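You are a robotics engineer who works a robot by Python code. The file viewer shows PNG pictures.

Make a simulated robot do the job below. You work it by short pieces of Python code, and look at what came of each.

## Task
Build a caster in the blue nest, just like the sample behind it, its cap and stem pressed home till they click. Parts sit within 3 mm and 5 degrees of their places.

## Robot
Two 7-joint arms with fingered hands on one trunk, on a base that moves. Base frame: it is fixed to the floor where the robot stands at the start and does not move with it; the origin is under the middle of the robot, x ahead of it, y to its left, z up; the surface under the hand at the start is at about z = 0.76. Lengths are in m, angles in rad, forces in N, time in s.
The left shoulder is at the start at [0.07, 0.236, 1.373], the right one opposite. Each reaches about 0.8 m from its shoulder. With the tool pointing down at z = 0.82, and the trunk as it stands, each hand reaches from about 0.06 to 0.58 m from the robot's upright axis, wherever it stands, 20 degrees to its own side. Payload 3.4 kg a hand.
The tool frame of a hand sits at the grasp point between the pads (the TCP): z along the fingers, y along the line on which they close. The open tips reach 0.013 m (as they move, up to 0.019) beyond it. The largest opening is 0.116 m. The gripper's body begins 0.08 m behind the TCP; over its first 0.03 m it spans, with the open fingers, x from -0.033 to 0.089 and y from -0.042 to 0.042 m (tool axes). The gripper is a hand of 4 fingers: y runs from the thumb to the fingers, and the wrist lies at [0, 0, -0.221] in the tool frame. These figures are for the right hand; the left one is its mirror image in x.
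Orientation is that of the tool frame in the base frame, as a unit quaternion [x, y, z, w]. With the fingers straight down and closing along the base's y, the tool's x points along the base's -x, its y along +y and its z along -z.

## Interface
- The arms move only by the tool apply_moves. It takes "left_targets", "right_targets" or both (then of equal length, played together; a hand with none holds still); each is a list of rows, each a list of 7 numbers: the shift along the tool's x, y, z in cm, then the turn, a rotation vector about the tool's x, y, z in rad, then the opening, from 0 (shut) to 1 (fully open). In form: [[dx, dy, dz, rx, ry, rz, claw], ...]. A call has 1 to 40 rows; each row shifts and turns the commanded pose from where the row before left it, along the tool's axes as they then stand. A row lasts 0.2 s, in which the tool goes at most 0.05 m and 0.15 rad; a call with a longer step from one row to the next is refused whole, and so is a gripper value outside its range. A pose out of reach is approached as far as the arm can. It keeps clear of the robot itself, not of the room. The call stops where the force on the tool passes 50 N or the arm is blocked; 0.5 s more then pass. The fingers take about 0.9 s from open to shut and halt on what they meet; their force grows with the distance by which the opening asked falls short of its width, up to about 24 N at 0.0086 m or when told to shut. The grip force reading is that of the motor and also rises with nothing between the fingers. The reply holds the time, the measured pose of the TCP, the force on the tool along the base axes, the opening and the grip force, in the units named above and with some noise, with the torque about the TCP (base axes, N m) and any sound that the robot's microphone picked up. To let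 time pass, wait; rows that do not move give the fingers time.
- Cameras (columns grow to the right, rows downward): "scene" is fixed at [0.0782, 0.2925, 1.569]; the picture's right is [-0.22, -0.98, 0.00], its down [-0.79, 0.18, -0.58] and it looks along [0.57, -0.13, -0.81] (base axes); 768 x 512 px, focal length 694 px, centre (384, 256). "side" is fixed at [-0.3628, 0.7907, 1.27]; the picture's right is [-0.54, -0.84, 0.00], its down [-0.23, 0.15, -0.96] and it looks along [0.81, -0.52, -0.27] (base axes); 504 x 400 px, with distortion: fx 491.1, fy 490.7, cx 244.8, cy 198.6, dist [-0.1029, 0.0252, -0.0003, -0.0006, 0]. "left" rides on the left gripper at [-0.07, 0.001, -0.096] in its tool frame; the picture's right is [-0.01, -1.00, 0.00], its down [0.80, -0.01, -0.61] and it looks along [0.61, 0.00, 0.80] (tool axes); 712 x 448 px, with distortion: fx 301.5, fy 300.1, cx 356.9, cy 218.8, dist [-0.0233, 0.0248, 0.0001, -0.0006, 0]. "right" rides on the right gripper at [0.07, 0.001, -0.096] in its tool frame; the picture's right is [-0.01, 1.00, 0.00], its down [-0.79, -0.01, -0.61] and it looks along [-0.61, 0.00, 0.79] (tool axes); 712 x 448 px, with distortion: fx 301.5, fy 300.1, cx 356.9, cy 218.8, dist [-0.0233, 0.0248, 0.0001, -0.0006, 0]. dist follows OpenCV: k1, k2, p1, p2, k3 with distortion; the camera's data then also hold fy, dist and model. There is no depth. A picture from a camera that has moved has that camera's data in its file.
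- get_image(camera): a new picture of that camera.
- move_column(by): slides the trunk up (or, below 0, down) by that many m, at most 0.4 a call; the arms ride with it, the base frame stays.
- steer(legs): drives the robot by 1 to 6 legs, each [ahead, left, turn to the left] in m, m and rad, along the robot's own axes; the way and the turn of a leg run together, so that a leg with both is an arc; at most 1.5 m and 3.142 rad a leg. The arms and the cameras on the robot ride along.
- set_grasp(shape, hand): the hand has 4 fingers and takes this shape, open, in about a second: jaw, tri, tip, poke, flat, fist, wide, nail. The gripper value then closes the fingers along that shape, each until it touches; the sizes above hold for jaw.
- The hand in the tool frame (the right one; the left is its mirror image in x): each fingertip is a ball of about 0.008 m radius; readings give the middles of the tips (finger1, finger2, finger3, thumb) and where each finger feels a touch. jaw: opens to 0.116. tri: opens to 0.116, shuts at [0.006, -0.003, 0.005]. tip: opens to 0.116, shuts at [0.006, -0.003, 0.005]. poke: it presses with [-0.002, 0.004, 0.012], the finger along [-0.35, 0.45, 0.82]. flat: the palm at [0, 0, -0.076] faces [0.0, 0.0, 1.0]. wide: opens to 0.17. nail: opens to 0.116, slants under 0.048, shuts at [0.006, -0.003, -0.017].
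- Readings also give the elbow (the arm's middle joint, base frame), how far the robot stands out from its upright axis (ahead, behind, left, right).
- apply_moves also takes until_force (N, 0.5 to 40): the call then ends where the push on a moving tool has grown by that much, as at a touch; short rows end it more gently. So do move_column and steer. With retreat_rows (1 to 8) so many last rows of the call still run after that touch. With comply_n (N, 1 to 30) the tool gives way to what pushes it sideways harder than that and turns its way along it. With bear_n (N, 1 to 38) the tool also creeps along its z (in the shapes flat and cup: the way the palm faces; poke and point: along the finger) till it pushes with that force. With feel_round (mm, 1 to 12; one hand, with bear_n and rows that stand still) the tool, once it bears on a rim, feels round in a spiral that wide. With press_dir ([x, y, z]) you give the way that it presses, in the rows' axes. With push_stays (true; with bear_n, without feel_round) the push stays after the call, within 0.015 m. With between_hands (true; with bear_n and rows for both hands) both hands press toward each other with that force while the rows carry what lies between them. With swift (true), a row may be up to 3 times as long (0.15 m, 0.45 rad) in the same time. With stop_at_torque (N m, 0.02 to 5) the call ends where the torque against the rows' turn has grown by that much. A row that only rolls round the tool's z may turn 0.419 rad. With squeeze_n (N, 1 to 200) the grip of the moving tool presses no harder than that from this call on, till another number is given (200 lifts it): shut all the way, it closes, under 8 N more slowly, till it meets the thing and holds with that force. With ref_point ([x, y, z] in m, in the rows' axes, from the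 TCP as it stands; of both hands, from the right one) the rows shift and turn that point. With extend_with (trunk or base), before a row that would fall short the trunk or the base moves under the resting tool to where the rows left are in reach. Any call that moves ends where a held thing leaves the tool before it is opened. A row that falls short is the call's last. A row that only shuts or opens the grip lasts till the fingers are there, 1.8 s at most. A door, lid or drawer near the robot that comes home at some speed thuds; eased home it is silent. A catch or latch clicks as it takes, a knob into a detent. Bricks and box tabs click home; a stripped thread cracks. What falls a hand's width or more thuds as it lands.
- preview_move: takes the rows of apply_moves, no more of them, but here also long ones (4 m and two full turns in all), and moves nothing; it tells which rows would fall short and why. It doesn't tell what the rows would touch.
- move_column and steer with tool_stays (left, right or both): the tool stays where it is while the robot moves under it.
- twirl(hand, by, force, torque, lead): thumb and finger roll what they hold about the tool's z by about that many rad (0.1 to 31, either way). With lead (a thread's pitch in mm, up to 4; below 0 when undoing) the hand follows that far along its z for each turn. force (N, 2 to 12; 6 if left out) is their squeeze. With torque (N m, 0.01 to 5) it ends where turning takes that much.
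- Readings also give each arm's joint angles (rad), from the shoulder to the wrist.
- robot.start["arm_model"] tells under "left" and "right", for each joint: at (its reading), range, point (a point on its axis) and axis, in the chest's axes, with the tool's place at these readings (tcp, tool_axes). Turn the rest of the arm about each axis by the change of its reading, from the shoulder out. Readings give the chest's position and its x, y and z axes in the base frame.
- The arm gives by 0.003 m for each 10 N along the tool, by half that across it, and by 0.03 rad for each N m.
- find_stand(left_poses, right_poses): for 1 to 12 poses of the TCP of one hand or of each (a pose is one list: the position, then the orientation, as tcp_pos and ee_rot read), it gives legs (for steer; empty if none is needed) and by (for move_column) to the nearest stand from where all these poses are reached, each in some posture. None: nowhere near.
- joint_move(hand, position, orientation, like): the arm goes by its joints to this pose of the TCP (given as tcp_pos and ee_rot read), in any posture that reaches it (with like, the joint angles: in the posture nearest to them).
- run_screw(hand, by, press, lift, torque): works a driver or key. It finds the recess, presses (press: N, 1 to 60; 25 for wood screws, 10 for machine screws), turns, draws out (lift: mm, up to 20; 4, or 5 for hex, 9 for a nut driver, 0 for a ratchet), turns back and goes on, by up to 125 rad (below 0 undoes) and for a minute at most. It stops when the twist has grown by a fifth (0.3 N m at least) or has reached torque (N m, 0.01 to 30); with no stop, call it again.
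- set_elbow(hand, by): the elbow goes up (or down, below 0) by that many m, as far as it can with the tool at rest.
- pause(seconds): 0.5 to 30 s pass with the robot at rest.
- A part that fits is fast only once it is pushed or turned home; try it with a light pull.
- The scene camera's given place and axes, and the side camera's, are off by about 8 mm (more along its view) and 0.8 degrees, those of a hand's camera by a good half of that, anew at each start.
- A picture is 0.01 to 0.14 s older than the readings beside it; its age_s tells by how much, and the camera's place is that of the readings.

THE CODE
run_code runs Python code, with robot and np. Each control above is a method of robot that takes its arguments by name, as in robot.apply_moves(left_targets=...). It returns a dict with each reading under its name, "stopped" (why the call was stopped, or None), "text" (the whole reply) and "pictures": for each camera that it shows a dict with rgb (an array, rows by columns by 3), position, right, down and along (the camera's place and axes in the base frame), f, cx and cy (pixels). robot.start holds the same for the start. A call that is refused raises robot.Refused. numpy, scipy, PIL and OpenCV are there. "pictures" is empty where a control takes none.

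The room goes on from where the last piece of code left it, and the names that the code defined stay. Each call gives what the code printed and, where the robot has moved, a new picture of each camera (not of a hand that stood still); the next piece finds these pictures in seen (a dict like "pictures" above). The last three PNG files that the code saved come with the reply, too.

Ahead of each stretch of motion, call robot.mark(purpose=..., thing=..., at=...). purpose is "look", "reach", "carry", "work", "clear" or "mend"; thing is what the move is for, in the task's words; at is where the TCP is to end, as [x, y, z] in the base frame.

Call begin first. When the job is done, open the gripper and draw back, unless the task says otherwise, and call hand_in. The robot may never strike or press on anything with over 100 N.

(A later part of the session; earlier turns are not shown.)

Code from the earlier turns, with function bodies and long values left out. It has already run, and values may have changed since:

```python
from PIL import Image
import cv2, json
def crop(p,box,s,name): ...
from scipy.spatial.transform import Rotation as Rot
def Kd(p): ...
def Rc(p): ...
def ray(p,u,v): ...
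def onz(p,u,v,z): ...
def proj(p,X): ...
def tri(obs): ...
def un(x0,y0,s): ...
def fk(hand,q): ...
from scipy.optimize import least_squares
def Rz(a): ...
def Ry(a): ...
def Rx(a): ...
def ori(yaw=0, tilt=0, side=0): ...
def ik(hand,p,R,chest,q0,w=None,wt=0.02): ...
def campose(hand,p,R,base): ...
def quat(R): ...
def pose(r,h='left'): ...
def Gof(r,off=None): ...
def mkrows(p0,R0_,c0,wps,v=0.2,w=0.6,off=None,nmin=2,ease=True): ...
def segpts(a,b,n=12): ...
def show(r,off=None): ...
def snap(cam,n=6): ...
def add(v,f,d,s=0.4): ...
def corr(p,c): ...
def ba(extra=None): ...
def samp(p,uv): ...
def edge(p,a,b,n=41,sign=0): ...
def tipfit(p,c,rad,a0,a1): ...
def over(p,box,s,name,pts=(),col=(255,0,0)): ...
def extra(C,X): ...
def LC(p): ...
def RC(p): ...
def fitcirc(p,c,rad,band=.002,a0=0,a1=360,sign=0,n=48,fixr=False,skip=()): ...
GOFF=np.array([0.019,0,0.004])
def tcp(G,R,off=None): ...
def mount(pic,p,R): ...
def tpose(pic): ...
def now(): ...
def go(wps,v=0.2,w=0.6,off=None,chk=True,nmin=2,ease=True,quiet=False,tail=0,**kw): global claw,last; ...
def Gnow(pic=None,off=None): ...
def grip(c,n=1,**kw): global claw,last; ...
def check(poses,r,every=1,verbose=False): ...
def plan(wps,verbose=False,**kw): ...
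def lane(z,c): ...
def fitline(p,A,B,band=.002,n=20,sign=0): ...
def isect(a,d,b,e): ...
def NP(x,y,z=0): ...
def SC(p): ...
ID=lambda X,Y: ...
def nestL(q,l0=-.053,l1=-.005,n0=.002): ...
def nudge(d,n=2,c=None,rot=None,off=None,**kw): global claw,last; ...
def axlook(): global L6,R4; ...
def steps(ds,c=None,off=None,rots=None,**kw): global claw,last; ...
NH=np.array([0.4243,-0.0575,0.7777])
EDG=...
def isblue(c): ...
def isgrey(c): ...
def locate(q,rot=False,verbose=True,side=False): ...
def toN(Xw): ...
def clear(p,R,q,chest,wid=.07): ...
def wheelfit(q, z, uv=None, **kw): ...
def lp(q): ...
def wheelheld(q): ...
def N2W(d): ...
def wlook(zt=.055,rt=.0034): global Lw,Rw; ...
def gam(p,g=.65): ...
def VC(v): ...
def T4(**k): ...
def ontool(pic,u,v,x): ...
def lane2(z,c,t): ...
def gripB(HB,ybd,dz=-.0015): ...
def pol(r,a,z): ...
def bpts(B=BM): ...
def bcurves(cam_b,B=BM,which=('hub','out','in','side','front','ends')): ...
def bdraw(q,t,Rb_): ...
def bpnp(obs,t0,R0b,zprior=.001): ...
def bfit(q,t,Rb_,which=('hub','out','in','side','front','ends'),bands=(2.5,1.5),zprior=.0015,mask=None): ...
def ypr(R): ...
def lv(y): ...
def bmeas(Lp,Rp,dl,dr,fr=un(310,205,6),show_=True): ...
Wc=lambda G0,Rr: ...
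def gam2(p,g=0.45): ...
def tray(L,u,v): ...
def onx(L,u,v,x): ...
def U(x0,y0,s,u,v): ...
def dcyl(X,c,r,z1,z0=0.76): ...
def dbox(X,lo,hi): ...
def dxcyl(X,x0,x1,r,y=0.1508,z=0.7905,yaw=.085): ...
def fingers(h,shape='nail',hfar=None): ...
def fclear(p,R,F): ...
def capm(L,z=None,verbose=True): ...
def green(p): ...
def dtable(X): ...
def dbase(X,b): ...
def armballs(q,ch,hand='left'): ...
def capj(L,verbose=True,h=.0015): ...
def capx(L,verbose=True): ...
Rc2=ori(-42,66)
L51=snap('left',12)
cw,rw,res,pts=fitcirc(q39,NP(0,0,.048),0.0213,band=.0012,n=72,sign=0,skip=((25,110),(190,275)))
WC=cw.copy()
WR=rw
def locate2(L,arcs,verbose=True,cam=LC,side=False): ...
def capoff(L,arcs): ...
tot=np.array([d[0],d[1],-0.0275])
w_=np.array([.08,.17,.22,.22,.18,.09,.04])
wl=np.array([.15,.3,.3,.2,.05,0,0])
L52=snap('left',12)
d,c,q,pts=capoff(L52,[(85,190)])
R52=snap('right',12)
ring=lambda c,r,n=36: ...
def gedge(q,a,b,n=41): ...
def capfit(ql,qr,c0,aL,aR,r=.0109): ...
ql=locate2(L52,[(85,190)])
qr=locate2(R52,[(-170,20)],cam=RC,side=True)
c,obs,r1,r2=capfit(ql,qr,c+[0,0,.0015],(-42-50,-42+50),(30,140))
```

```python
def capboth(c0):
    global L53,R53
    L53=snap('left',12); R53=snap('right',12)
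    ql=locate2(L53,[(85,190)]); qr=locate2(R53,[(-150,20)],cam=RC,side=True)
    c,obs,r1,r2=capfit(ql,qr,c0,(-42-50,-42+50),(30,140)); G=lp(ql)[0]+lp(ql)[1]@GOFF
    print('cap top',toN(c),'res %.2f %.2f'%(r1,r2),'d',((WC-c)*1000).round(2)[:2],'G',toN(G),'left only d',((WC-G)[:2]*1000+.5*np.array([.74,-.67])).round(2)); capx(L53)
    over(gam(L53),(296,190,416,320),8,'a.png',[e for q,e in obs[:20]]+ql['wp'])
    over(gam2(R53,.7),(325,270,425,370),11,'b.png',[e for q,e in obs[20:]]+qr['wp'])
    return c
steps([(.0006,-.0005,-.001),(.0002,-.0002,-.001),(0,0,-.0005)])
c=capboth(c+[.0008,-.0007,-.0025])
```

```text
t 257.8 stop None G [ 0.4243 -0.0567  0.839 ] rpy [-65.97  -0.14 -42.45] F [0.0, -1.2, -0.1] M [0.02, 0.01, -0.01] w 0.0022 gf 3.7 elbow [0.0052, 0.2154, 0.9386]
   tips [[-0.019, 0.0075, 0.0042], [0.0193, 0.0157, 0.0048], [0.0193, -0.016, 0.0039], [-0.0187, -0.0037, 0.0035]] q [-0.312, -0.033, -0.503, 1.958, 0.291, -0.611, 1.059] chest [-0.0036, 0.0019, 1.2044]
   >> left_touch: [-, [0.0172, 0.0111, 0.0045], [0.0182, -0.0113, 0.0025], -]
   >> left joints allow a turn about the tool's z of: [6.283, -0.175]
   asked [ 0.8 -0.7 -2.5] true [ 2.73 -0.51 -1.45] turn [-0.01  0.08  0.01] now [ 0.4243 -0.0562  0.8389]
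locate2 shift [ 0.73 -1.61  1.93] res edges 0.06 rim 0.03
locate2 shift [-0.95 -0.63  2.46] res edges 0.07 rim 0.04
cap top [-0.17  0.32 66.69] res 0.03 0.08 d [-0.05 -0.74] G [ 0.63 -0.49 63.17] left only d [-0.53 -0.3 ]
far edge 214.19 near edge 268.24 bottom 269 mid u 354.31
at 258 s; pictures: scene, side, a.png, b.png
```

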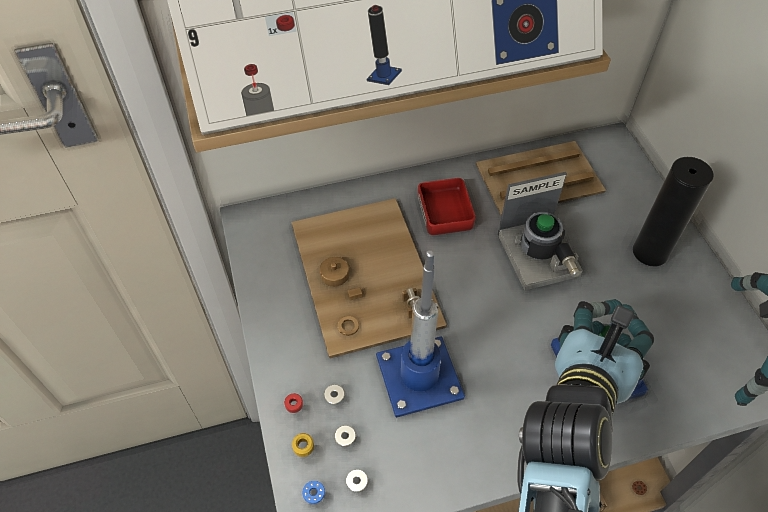

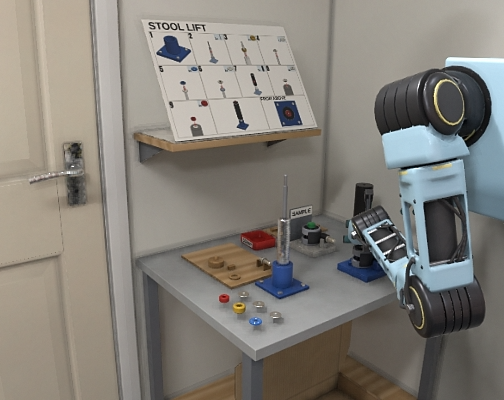

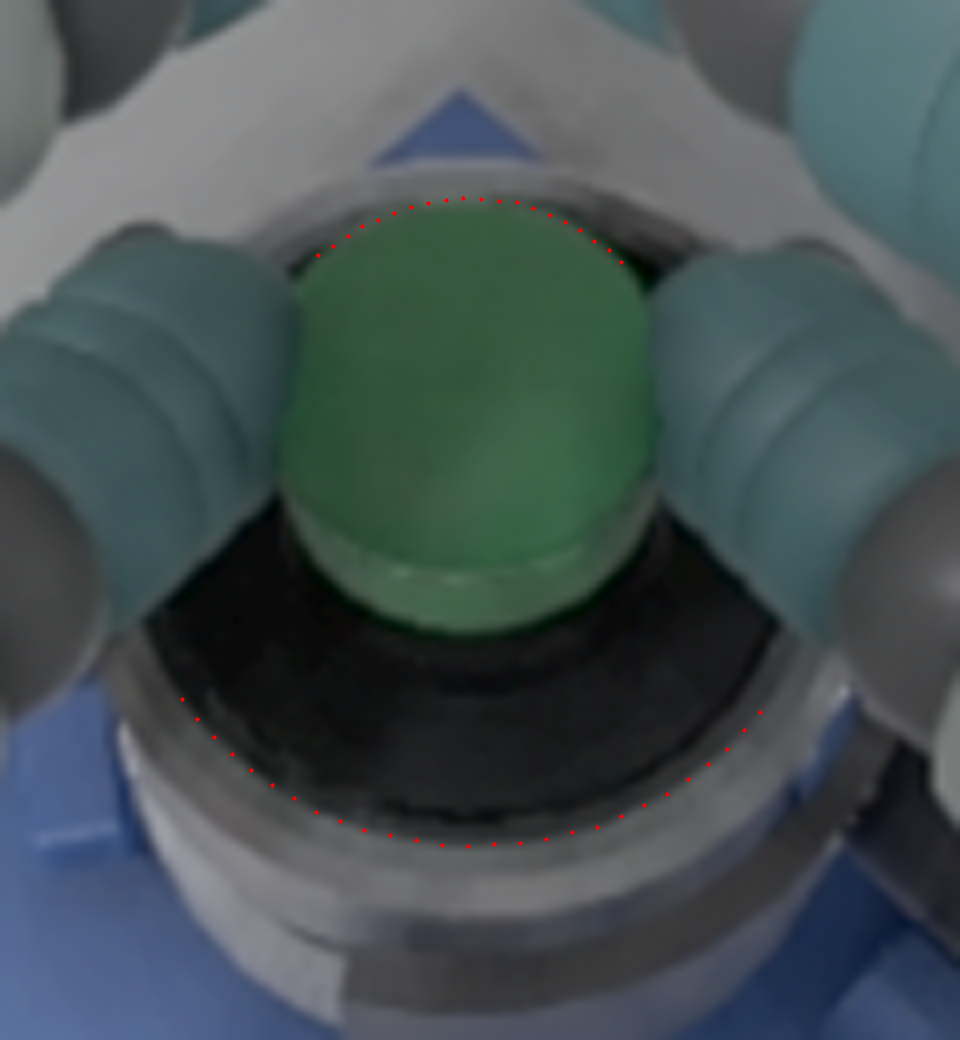

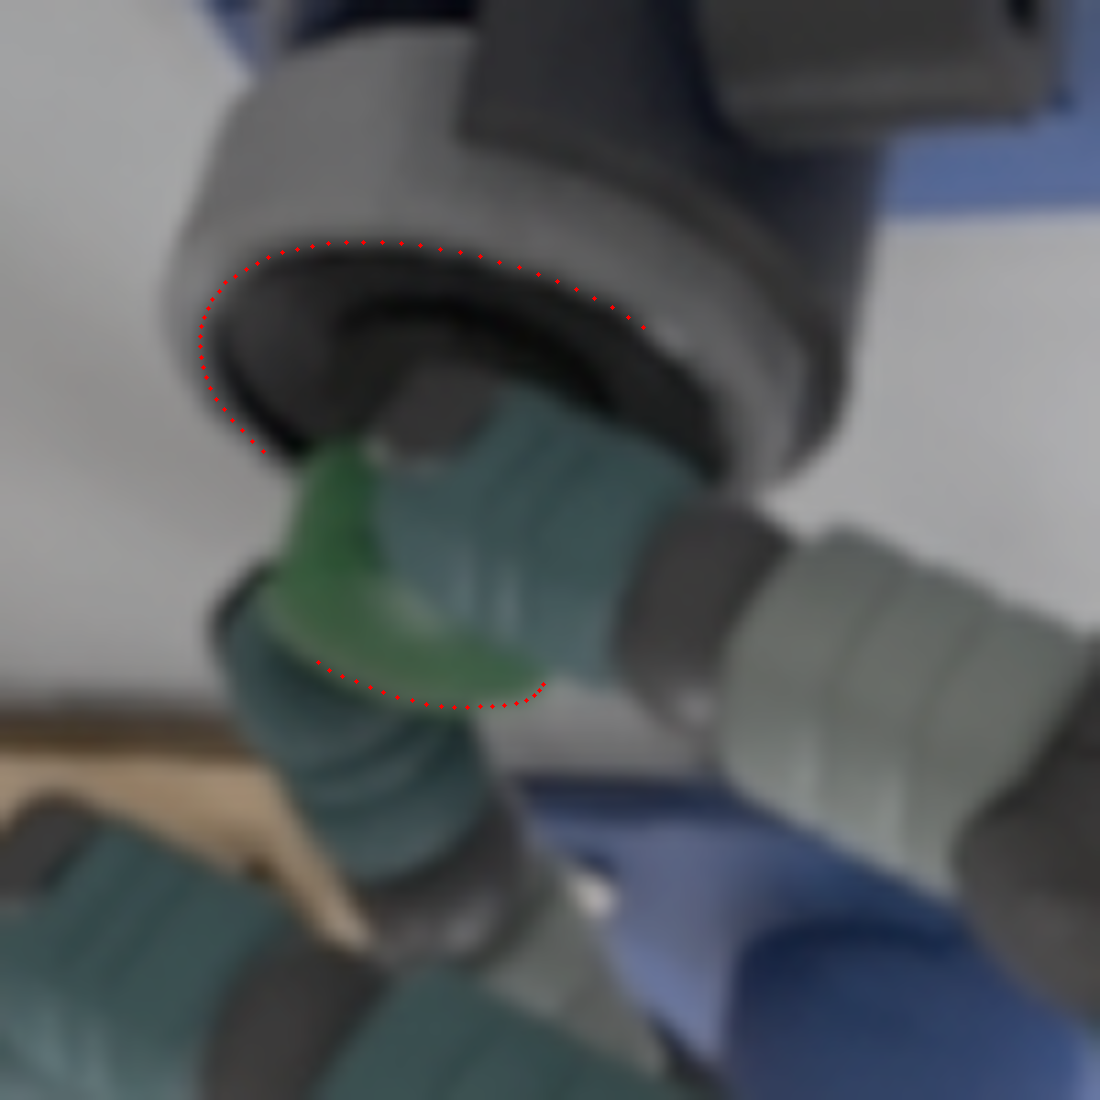

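```python
steps([(-.0003,-.0005,-.001)]+[(0,0,-.001)]*8,until_force=2.5)
c=capboth(c+[0,0,-.005])
```

```text
t 260.5 stop stopped in row 9 (left hand): the force on the tool changed by as much as was asked; the commanded pose now lies on the row's line, as far along as the tool got G [ 0.4226 -0.0562  0.8306] rpy [-66.12  -0.08 -42.46] F [0.2, -0.2, 3.0] M [0.01, -0.03, 0.03] w 0.0022 gf 4.2 elbow [0.0088, 0.2179, 0.9365]
   tips [[-0.019, 0.0075, 0.0042], [0.0198, 0.0149, 0.005], [0.0193, -0.016, 0.0039], [-0.0187, -0.0037, 0.0035]] q [-0.311, -0.028, -0.504, 1.936, 0.302, -0.585, 1.052] chest [-0.0038, 0.002, 1.2044]
   >> left_touch: [-, [0.0191, 0.0132, 0.0071], [0.0179, -0.011, 0.004], -]
   >> left joints allow a turn about the tool's z of: [6.283, -0.175]
   >> stopped in row 9 (left hand): the force on the tool changed by as much as was asked; the commanded pose now lies on the row's line, as far along as the tool got
   asked [-0.3 -0.5 -9. ] true [-1.42 -0.64 -7.29] turn [-0.05 -0.1  -0.05] now [ 0.4228 -0.0568  0.8316]
locate2 shift [ 2.31 -2.42  2.44] res edges 0.05 rim 0.03
locate2 shift [1.64 0.95 2.55] res edges 0.10 rim 0.06
cap top [-0.47 -0.2  60.34] res 0.06 0.22 d [ 0.22 -0.2 ] G [ 0.25 -1.19 55.99] left only d [-0.2   0.42]
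far edge 213.81 near edge 267.59 bottom 268 mid u 354.09
at 260 s; pictures: scene, left, side, a.png, b.png
```

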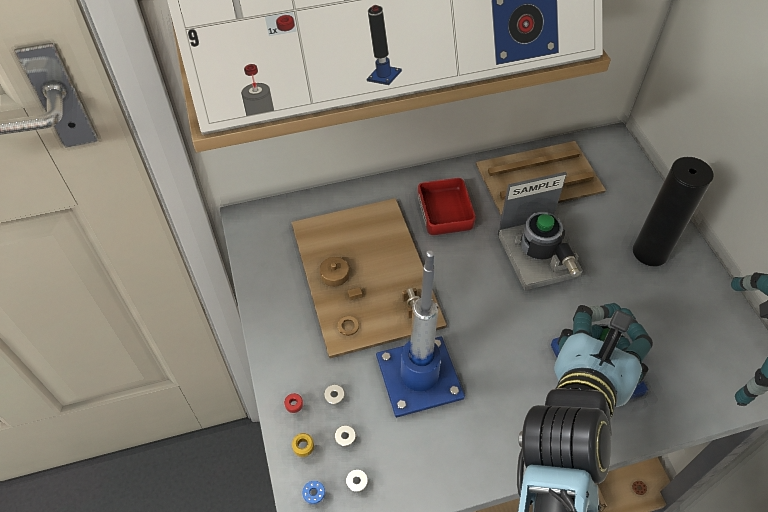

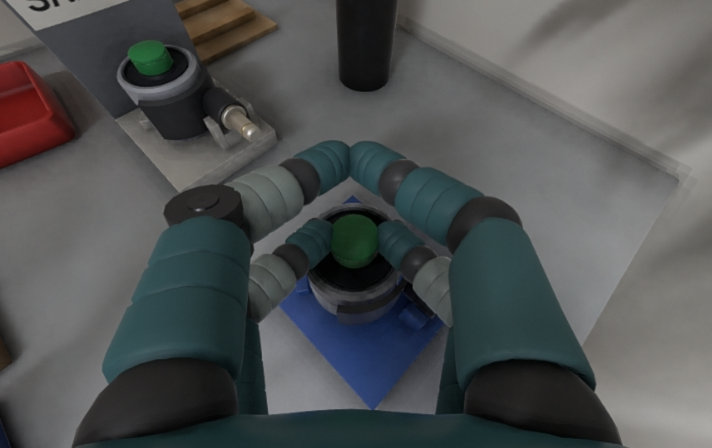

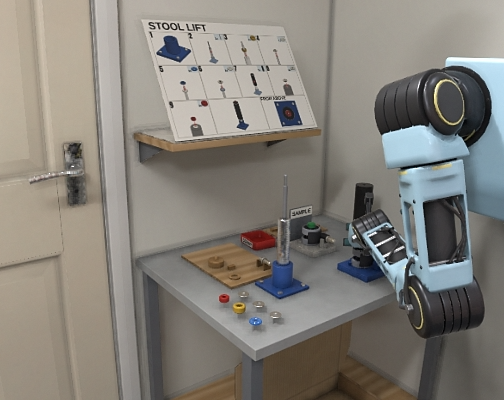

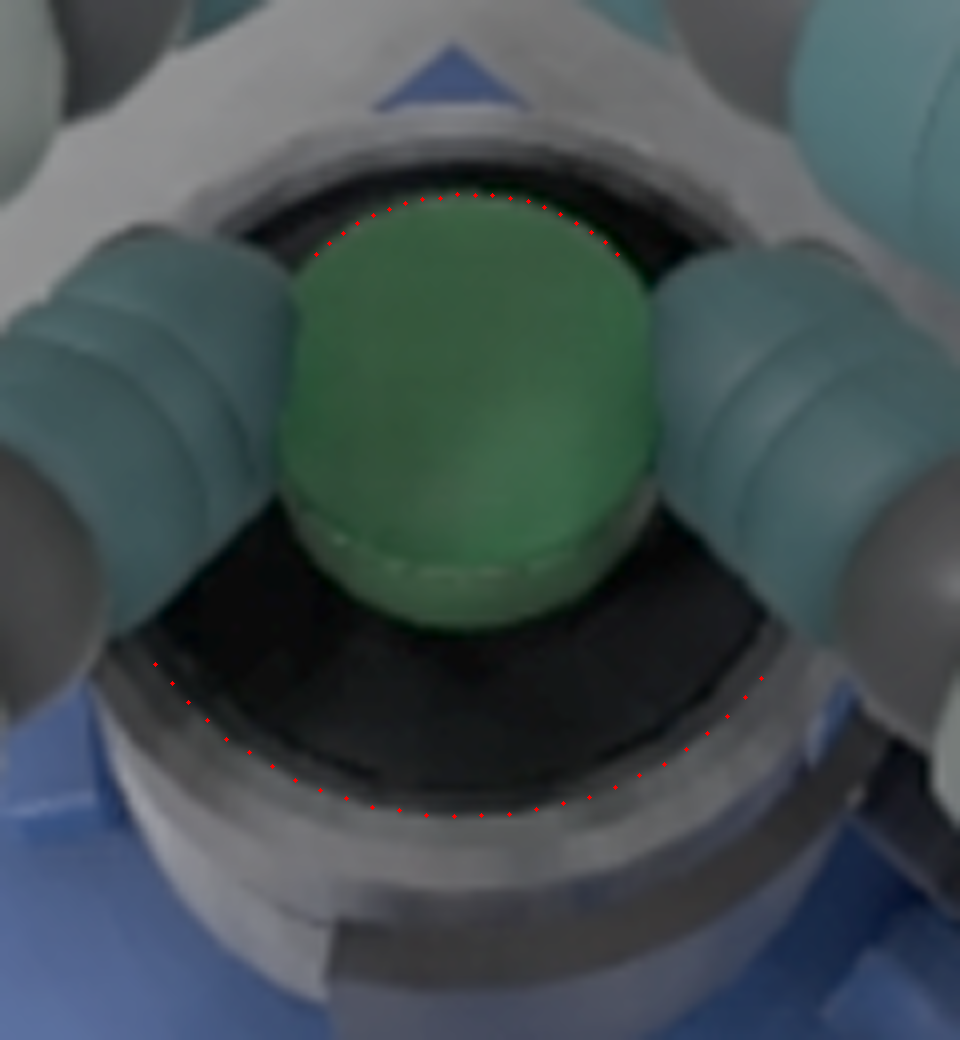

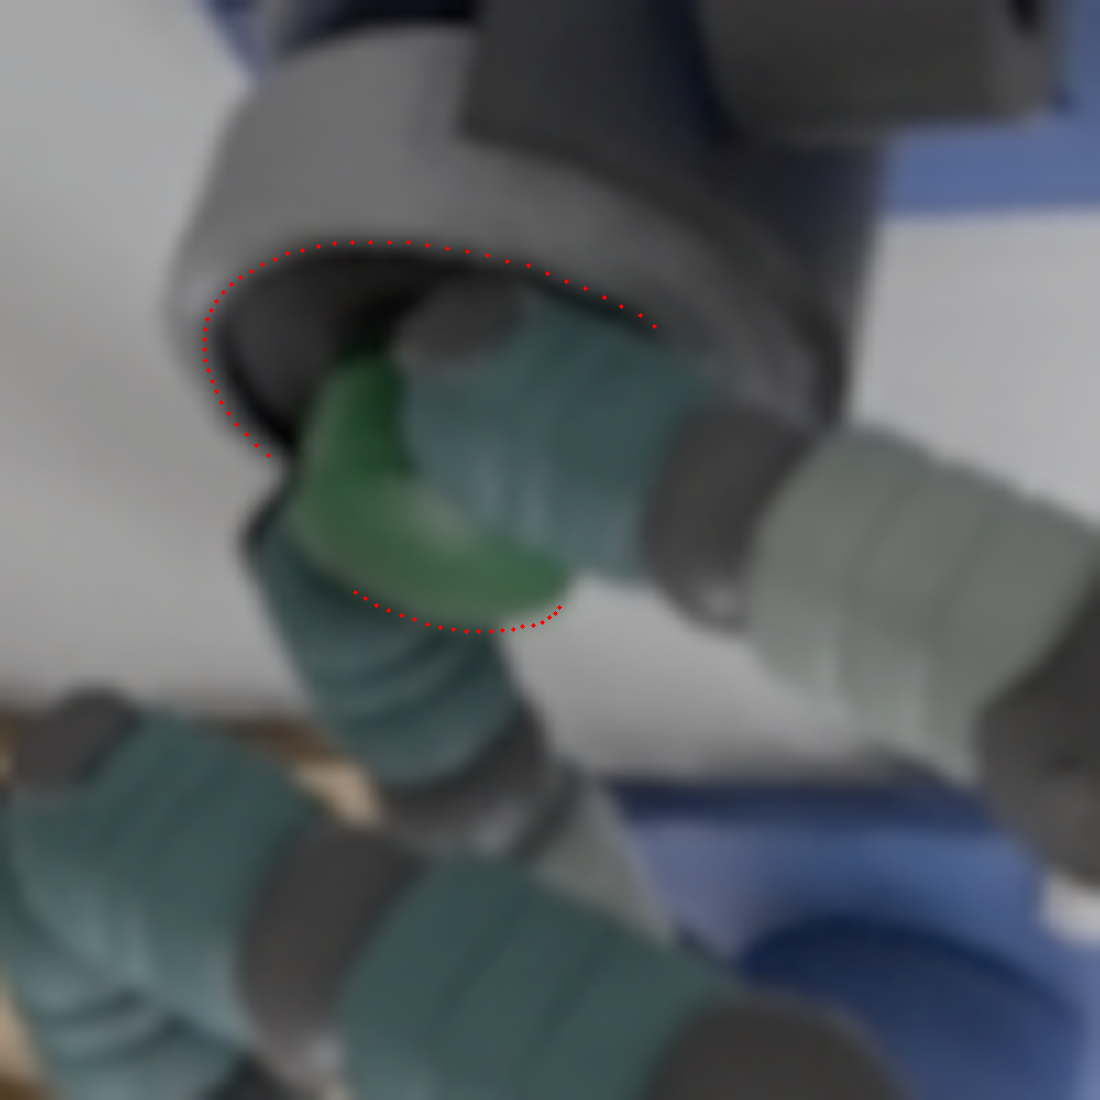

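```python
fw=np.array([np.cos(np.radians(-42.4)),np.sin(np.radians(-42.4)),0])
robot.mark(purpose='work',thing='cap',at=tcp(NP(0,0,.064)-.005*fw,Rc2))
steps([(0,0,.0003),(0,0,0),(0,0,0),(0,0,.005),tuple(-.002*fw+[0,0,.006]),tuple(-.003*fw+[0,0,.004]),(0,0,0),(0,0,0)],c=[.24,.24,.24,.24,.24,.15,0,0],squeeze_n=16)
L54=snap('left',12); R54=snap('right',12)
ql=locate2(L54,[(85,190)]); qr=locate2(R54,[(-150,20)],cam=RC,side=True); print('G',toN(lp(ql)[0]+lp(ql)[1]@GOFF))
crop(gam(L54),(286,180,426,330),7,'a.png'); crop(gam2(R54,.7),(325,270,425,370),11,'b.png')
```

```text
t 264.3 stop None G [ 0.4202 -0.0541  0.8464] rpy [-66.    -0.23 -42.51] F [0.4, 0.5, -0.3] M [0.04, -0.02, 0.0] w 0.0 gf 16.0 elbow [0.003, 0.2146, 0.9385]
   tips [[-0.0195, 0.0053, 0.0043], [0.0187, 0.0039, 0.0039], [0.0191, -0.0058, 0.0045], [-0.0187, -0.0037, 0.0035]] q [-0.33, -0.033, -0.501, 1.998, 0.283, -0.637, 1.063] chest [-0.0037, 0.0019, 1.2044]
   >> left joints allow a turn about the tool's z of: [6.283, -0.175]
   asked [-3.69  3.37 15.3 ] true [-2.38  1.41 13.94] turn [ 0.08  0.01 -0.08] now [ 0.4205 -0.0554  0.8455]
locate2 shift [ 2.2  -0.34  4.31] res edges 0.08 rim 0.06
locate2 shift [ 1.55 -1.94  2.36] res edges 0.13 rim 0.09
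G [-2.44  2.21 71.75]
at 264 s; pictures: scene, left, side, a.png, b.png
```

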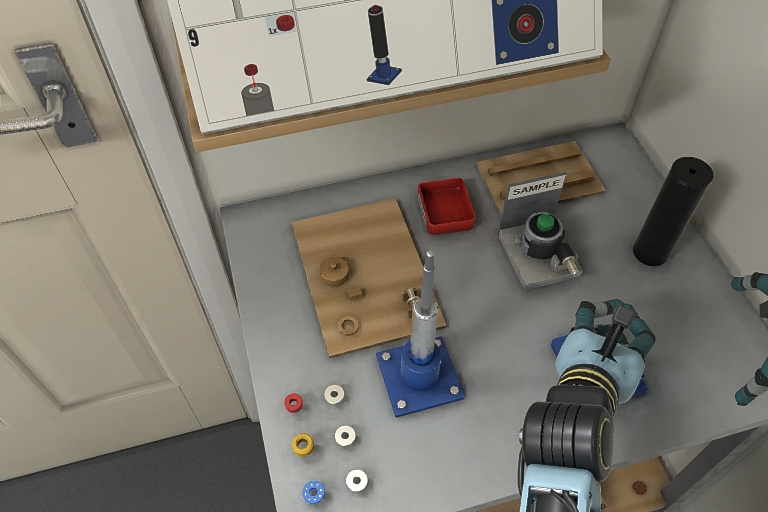

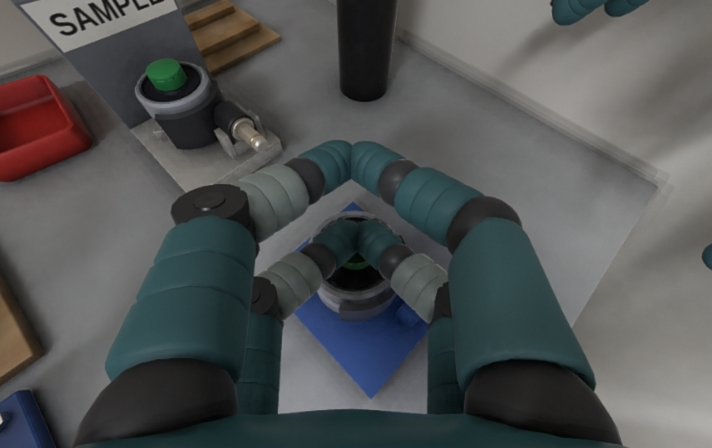

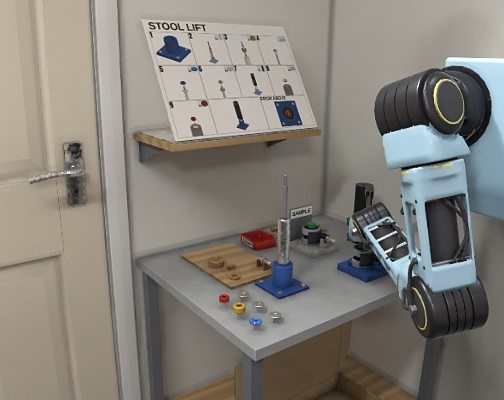

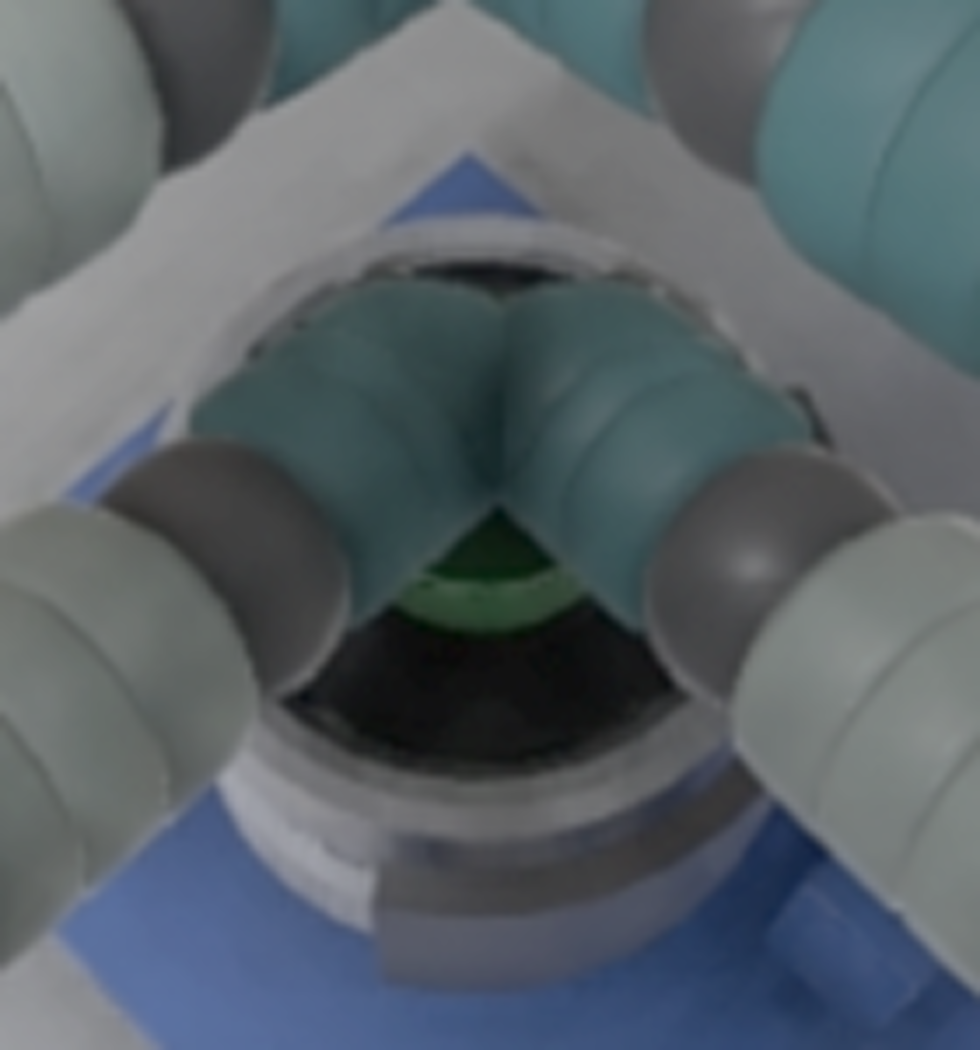

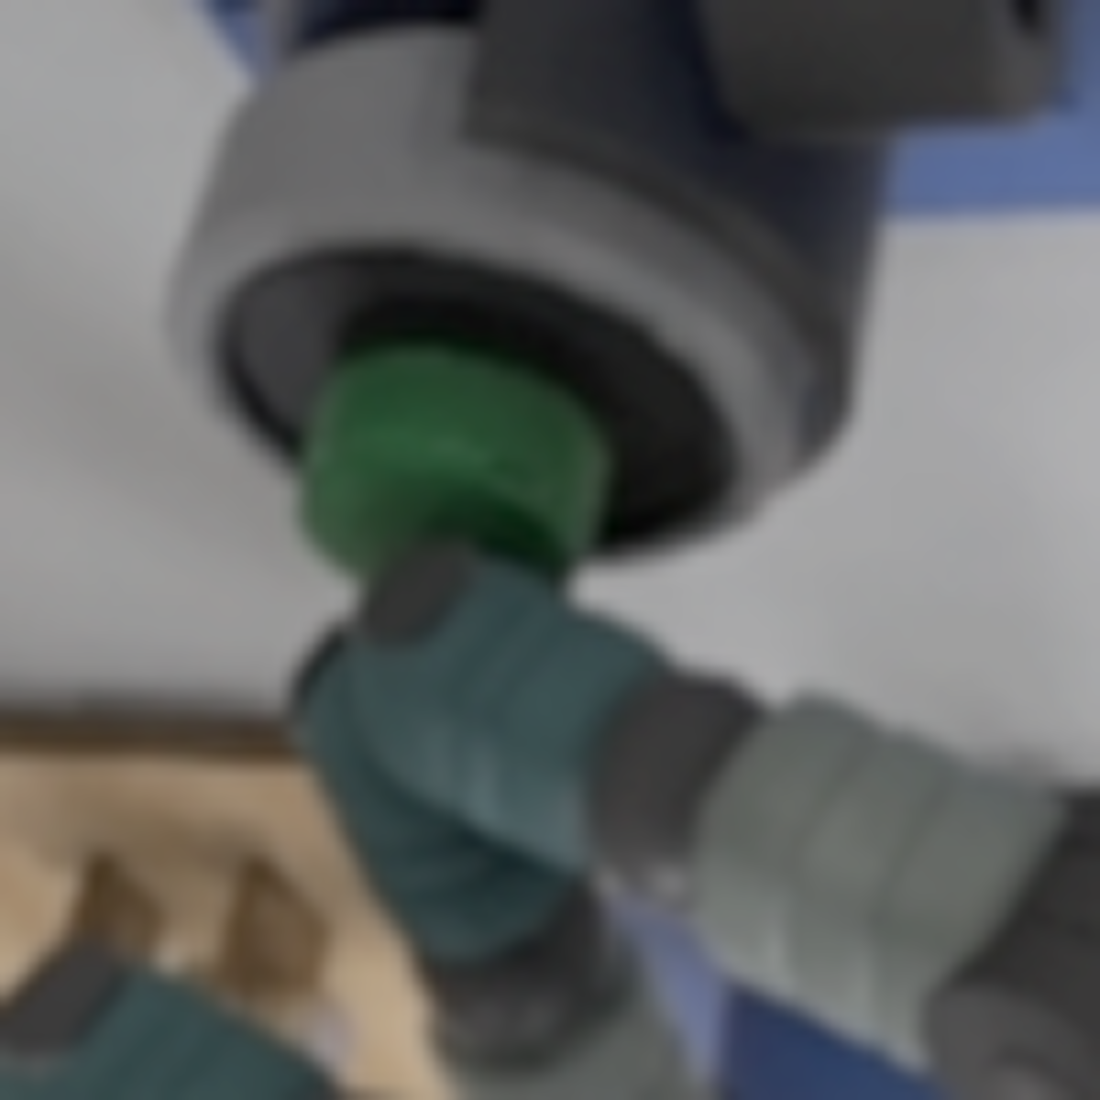

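```python
steps([(-.0005,.0005,-.003)]+[(0,0,-.0012)]*14,until_force=25)
L55=snap('left',12); R55=snap('right',12)
ql=locate2(L55,[(85,190)]); print('G',toN(lp(ql)[0]+lp(ql)[1]@GOFF))
t=[cv2.resize(np.ascontiguousarray(gam2(L,.7)['rgb'][275:345,335:405]),None,fx=10,fy=10,interpolation=cv2.INTER_CUBIC) for L in(R54,R55)]
Image.fromarray(np.hstack(t)).save('a.png')
```

```text
t 267.3 stop stopped in row 12 (left hand): the force on the tool changed by as much as was asked; the commanded pose now lies on the row's line, as far along as the tool got G [ 0.4213 -0.0524  0.844 ] rpy [-66.91  -0.18 -42.25] F [-0.2, -0.1, 3.9] M [-0.02, -0.02, -0.01] w 0.0 gf 16.0 elbow [-0.0004, 0.2202, 0.9369]
   tips [[-0.0195, 0.0053, 0.0043], [0.0187, 0.0039, 0.0039], [0.0185, -0.006, 0.0036], [-0.0187, -0.0037, 0.0035]] q [-0.333, -0.023, -0.501, 1.988, 0.302, -0.6, 1.054] chest [-0.0035, 0.0018, 1.204]
   >> left joints allow a turn about the tool's z of: [6.283, -0.175]
   >> heard: snap
   >> stopped in row 12 (left hand): the force on the tool changed by as much as was asked; the commanded pose now lies on the row's line, as far along as the tool got
   asked [ -0.5   0.5 -19.8] true [-0.68  1.17 -1.28] turn [-0.73 -0.59  0.28] now [ 0.4198 -0.0542  0.8443]
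locate2 shift [ 2.18 -2.29  2.24] res edges 0.09 rim 0.06
G [-2.74  2.24 68.26]
at 267 s; pictures: scene, left, side, a.png
```

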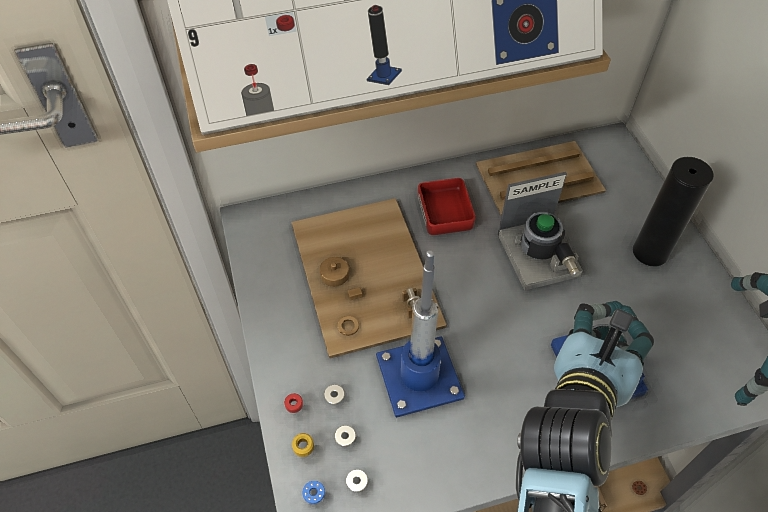

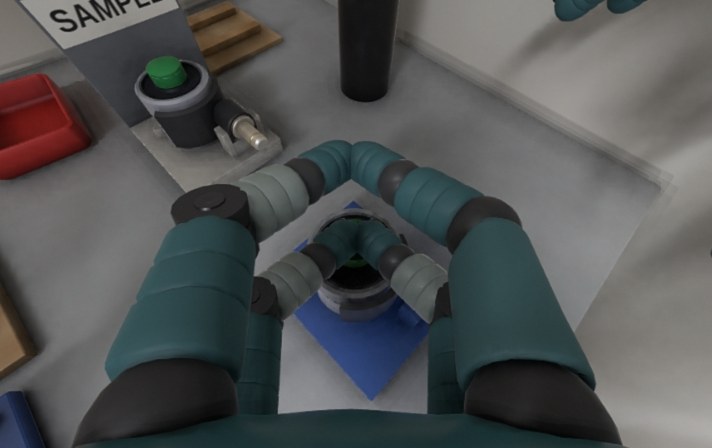

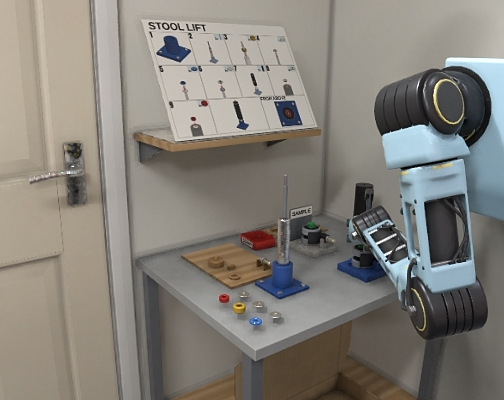

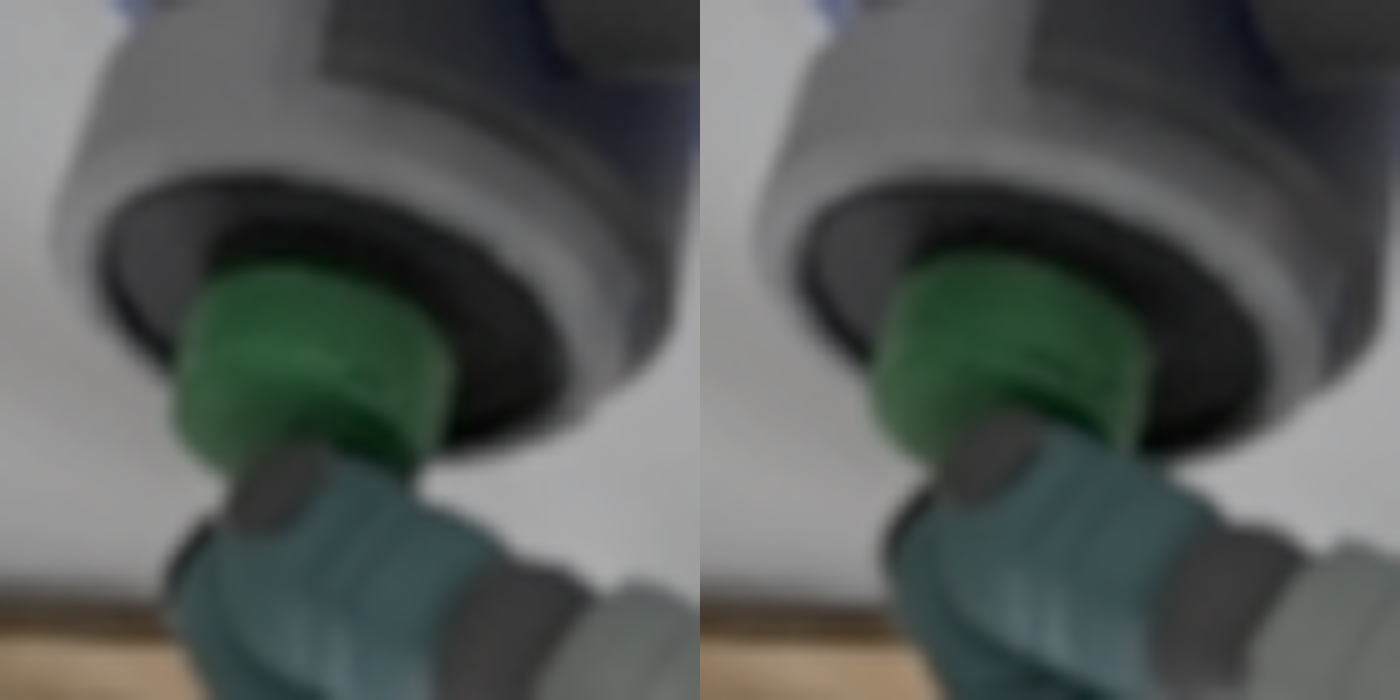

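```python
G=lp(ql)[0]+lp(ql)[1]@GOFF; dd=WC+.0005*fw-G; print((dd*1000).round(2))
steps([(0,0,.002),(dd[0]*.5,dd[1]*.5,.001),(dd[0]*.5,dd[1]*.5,0),(0,0,0),(0,0,-.004),(0,0,-.005),(0,0,-.003),(0,0,-.0015),(0,0,-.001),(0,0,-.001)],c=[0,.15,.27,.27,.27,.27,.27,.27,.27,.27],until_force=6)
L56=snap('left',12); ql=locate2(L56,[(85,190)]); print('G',toN(lp(ql)[0]+lp(ql)[1]@GOFF))
R56=snap('right',20)
crop(gam(L56),(286,180,426,330),7,'a.png'); crop(gam2(R56,.7),(325,240,435,350),10,'b.png')
```

```text
[  2.99  -2.83 -20.26]
t 269.7 stop None G [ 0.4218 -0.0553  0.8302] rpy [-66.21   0.03 -42.09] F [-0.5, -0.5, 1.1] M [0.02, 0.01, 0.04] w 0.031 gf 0.1 elbow [0.0038, 0.2188, 0.9378]
   tips [[-0.0194, 0.023, 0.0052], [0.0187, 0.0237, 0.0039], [0.0191, -0.024, 0.0037], [-0.0194, -0.0245, 0.0056]] q [-0.321, -0.024, -0.503, 1.939, 0.305, -0.576, 1.045] chest [-0.004, 0.002, 1.2044]
   >> left_touch: [-, [0.025, 0.024, 0.0067], [0.0246, -0.024, 0.0065], -]
   >> left joints allow a turn about the tool's z of: [6.283, -0.349]
   asked [  2.99  -2.83 -12.5 ] true [  1.59  -1.43 -13.4 ] turn [ 0.57  0.43 -0.02] now [ 0.4214 -0.0557  0.8309]
locate2 shift [ 2.35 -2.54  2.73] res edges 0.05 rim 0.05
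G [-1.36  0.54 55.26]
at 270 s; pictures: scene, left, side, a.png, b.png
```

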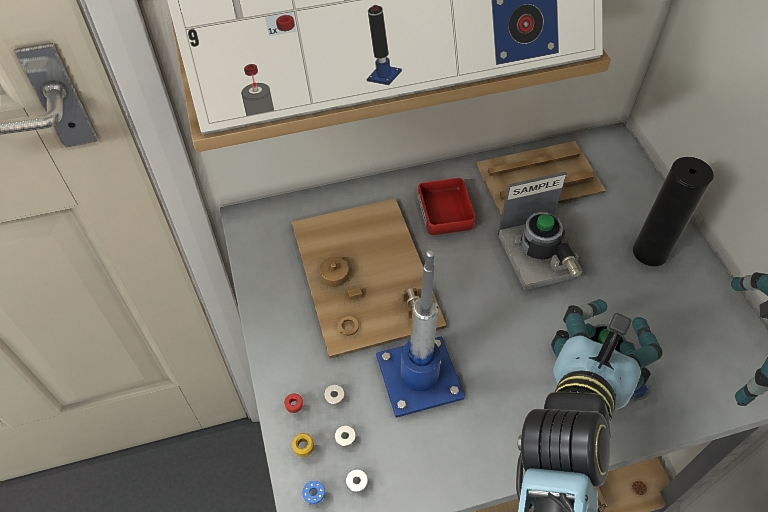

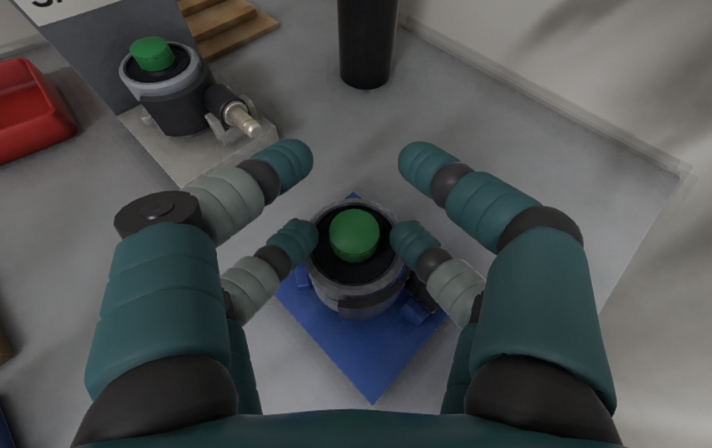

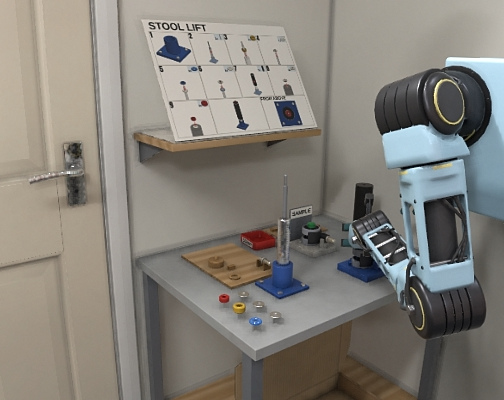

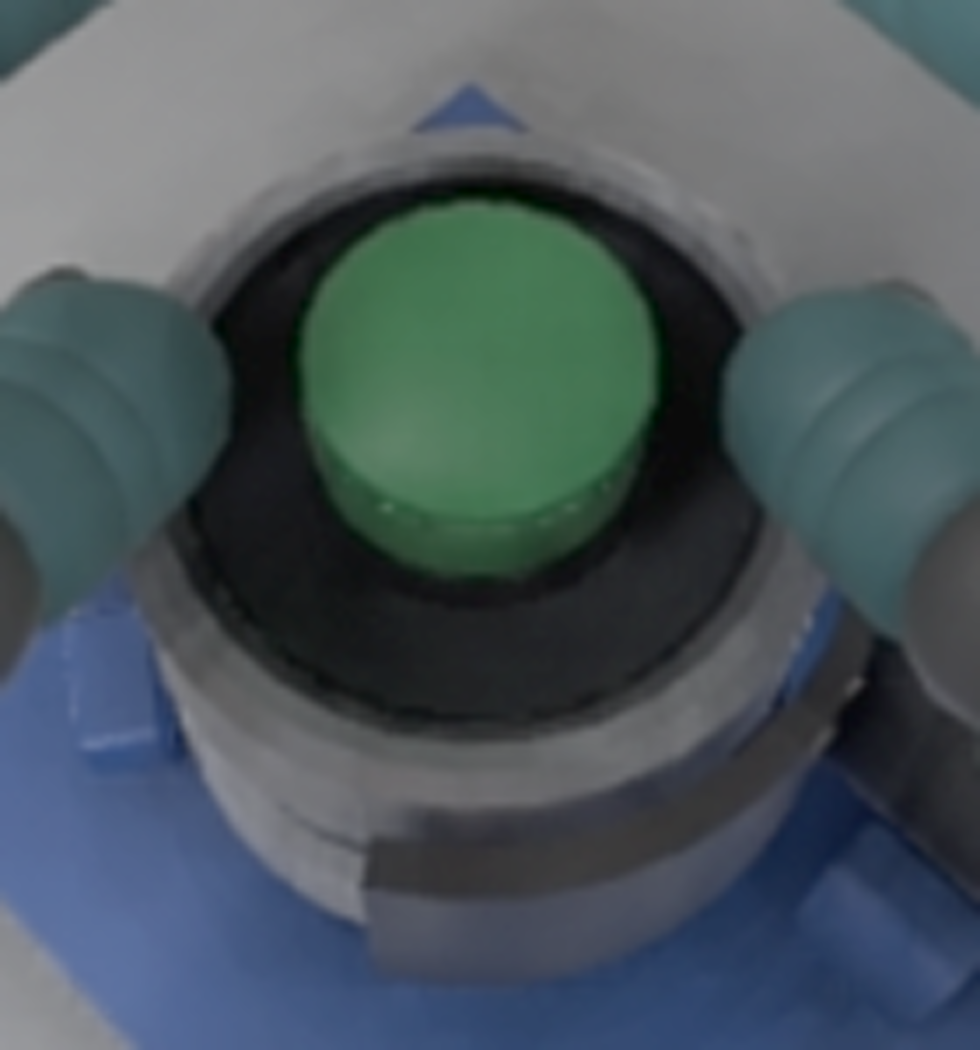

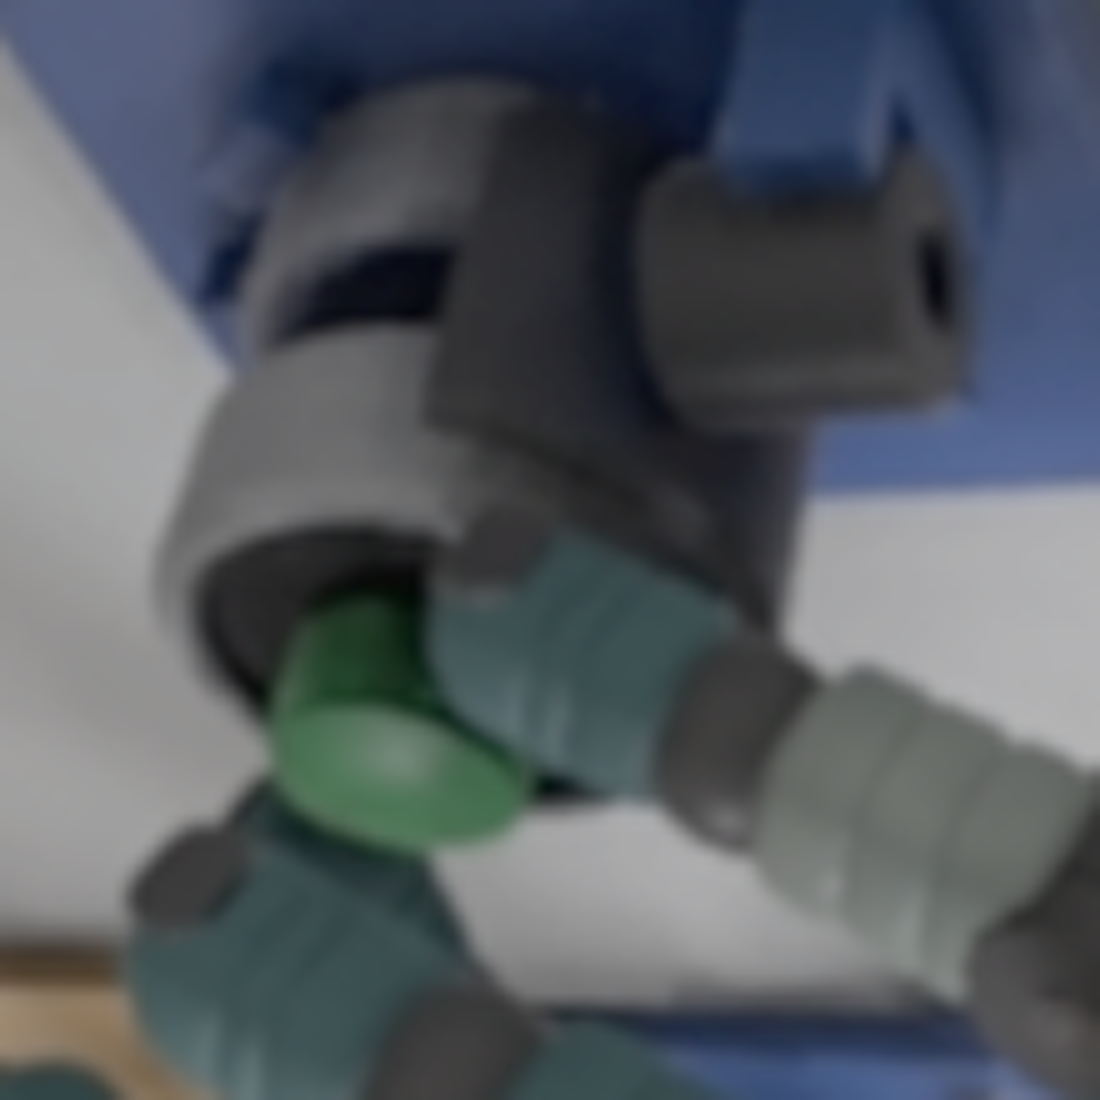

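```python
grip(0,squeeze_n=8)
steps([(0,0,.001),(0,0,.001),(0,0,.0013),(0,0,0),(0,0,0),(0,0,0)],until_force=5)
R57=snap('right',20); L57=snap('left',8)
t=[cv2.resize(np.ascontiguousarray(gam2(L,.7)['rgb'][235:345,330:430]),None,fx=7,fy=7,interpolation=cv2.INTER_CUBIC) for L in(R56,R57)]
Image.fromarray(np.hstack(t)).save('a.png')
def shift(A,B,box):
    x0,y0,x1,y1=box; a=A['rgb'].astype(np.float32).mean(2); b=B['rgb'].astype(np.float32).mean(2)
    w=np.array([[1,0,x0],[0,1,y0]],np.float32)
    cc,w=cv2.findTransformECC(np.ascontiguousarray(a[y0:y1,x0:x1]),b,w,cv2.MOTION_TRANSLATION,(3,100,1e-6),None,1); return (w[:,2]-[x0,y0]).round(2),round(cc,3)
print('nest',shift(R56,R57,(405,208,445,240)),'wheel gap',shift(R56,R57,(352,260,372,280)),'socket',shift(R56,R57,(398,268,426,288)),'rim',shift(R56,R57,(336,286,354,306)))
```

```text
t 274.8 stop None G [ 0.4223 -0.0555  0.8302] rpy [-66.19  -0.02 -42.29] F [0.2, 0.0, 2.2] M [-0.02, 0.02, 0.0] w 0.0095 gf 8.7 elbow [0.0024, 0.2207, 0.9404]
   tips [[-0.0196, 0.0043, 0.0039], [0.0187, 0.0225, 0.0048], [0.0189, -0.022, 0.0048], [-0.0196, -0.0072, 0.0034]] q [-0.321, -0.026, -0.503, 1.937, 0.304, -0.576, 1.045] chest [-0.004, 0.002, 1.2044]
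   >> left_touch: [-, [0.0239, 0.0227, 0.0137], [0.0247, -0.0233, 0.0136], -]
   >> left joints allow a turn about the tool's z of: [6.283, -0.349]
t 276.3 stop None G [ 0.4223 -0.0542  0.8322] rpy [-66.16  -0.1  -42.17] F [1.1, 0.4, -1.2] M [0.03, 0.02, -0.02] w 0.0092 gf 7.9 elbow [0.0044, 0.2186, 0.9393]
   tips [[-0.0196, 0.0043, 0.0039], [0.0188, 0.0203, 0.0056], [0.0195, -0.0211, 0.0055], [-0.0196, -0.0072, 0.0034]] q [-0.323, -0.028, -0.501, 1.948, 0.3, -0.586, 1.047] chest [-0.0036, 0.0019, 1.2044]
   >> left_touch: [-, [0.0224, 0.0216, 0.0143], [0.0233, -0.0231, 0.0129], -]
   >> left joints allow a turn about the tool's z of: [6.283, -0.349]
   asked [0.  0.  3.3] true [0.69 0.72 1.76] turn [0.1  0.1  0.01] now [ 0.4225 -0.0552  0.8326]
nest (array([0.12, 0.06]), 0.998) wheel gap (array([0.32, 3.87]), 0.955) socket (array([1.33, 0.57]), 0.993) rim (array([2.78, 4.53]), 0.976)
at 278 s; pictures: scene, left, side, a.png
```

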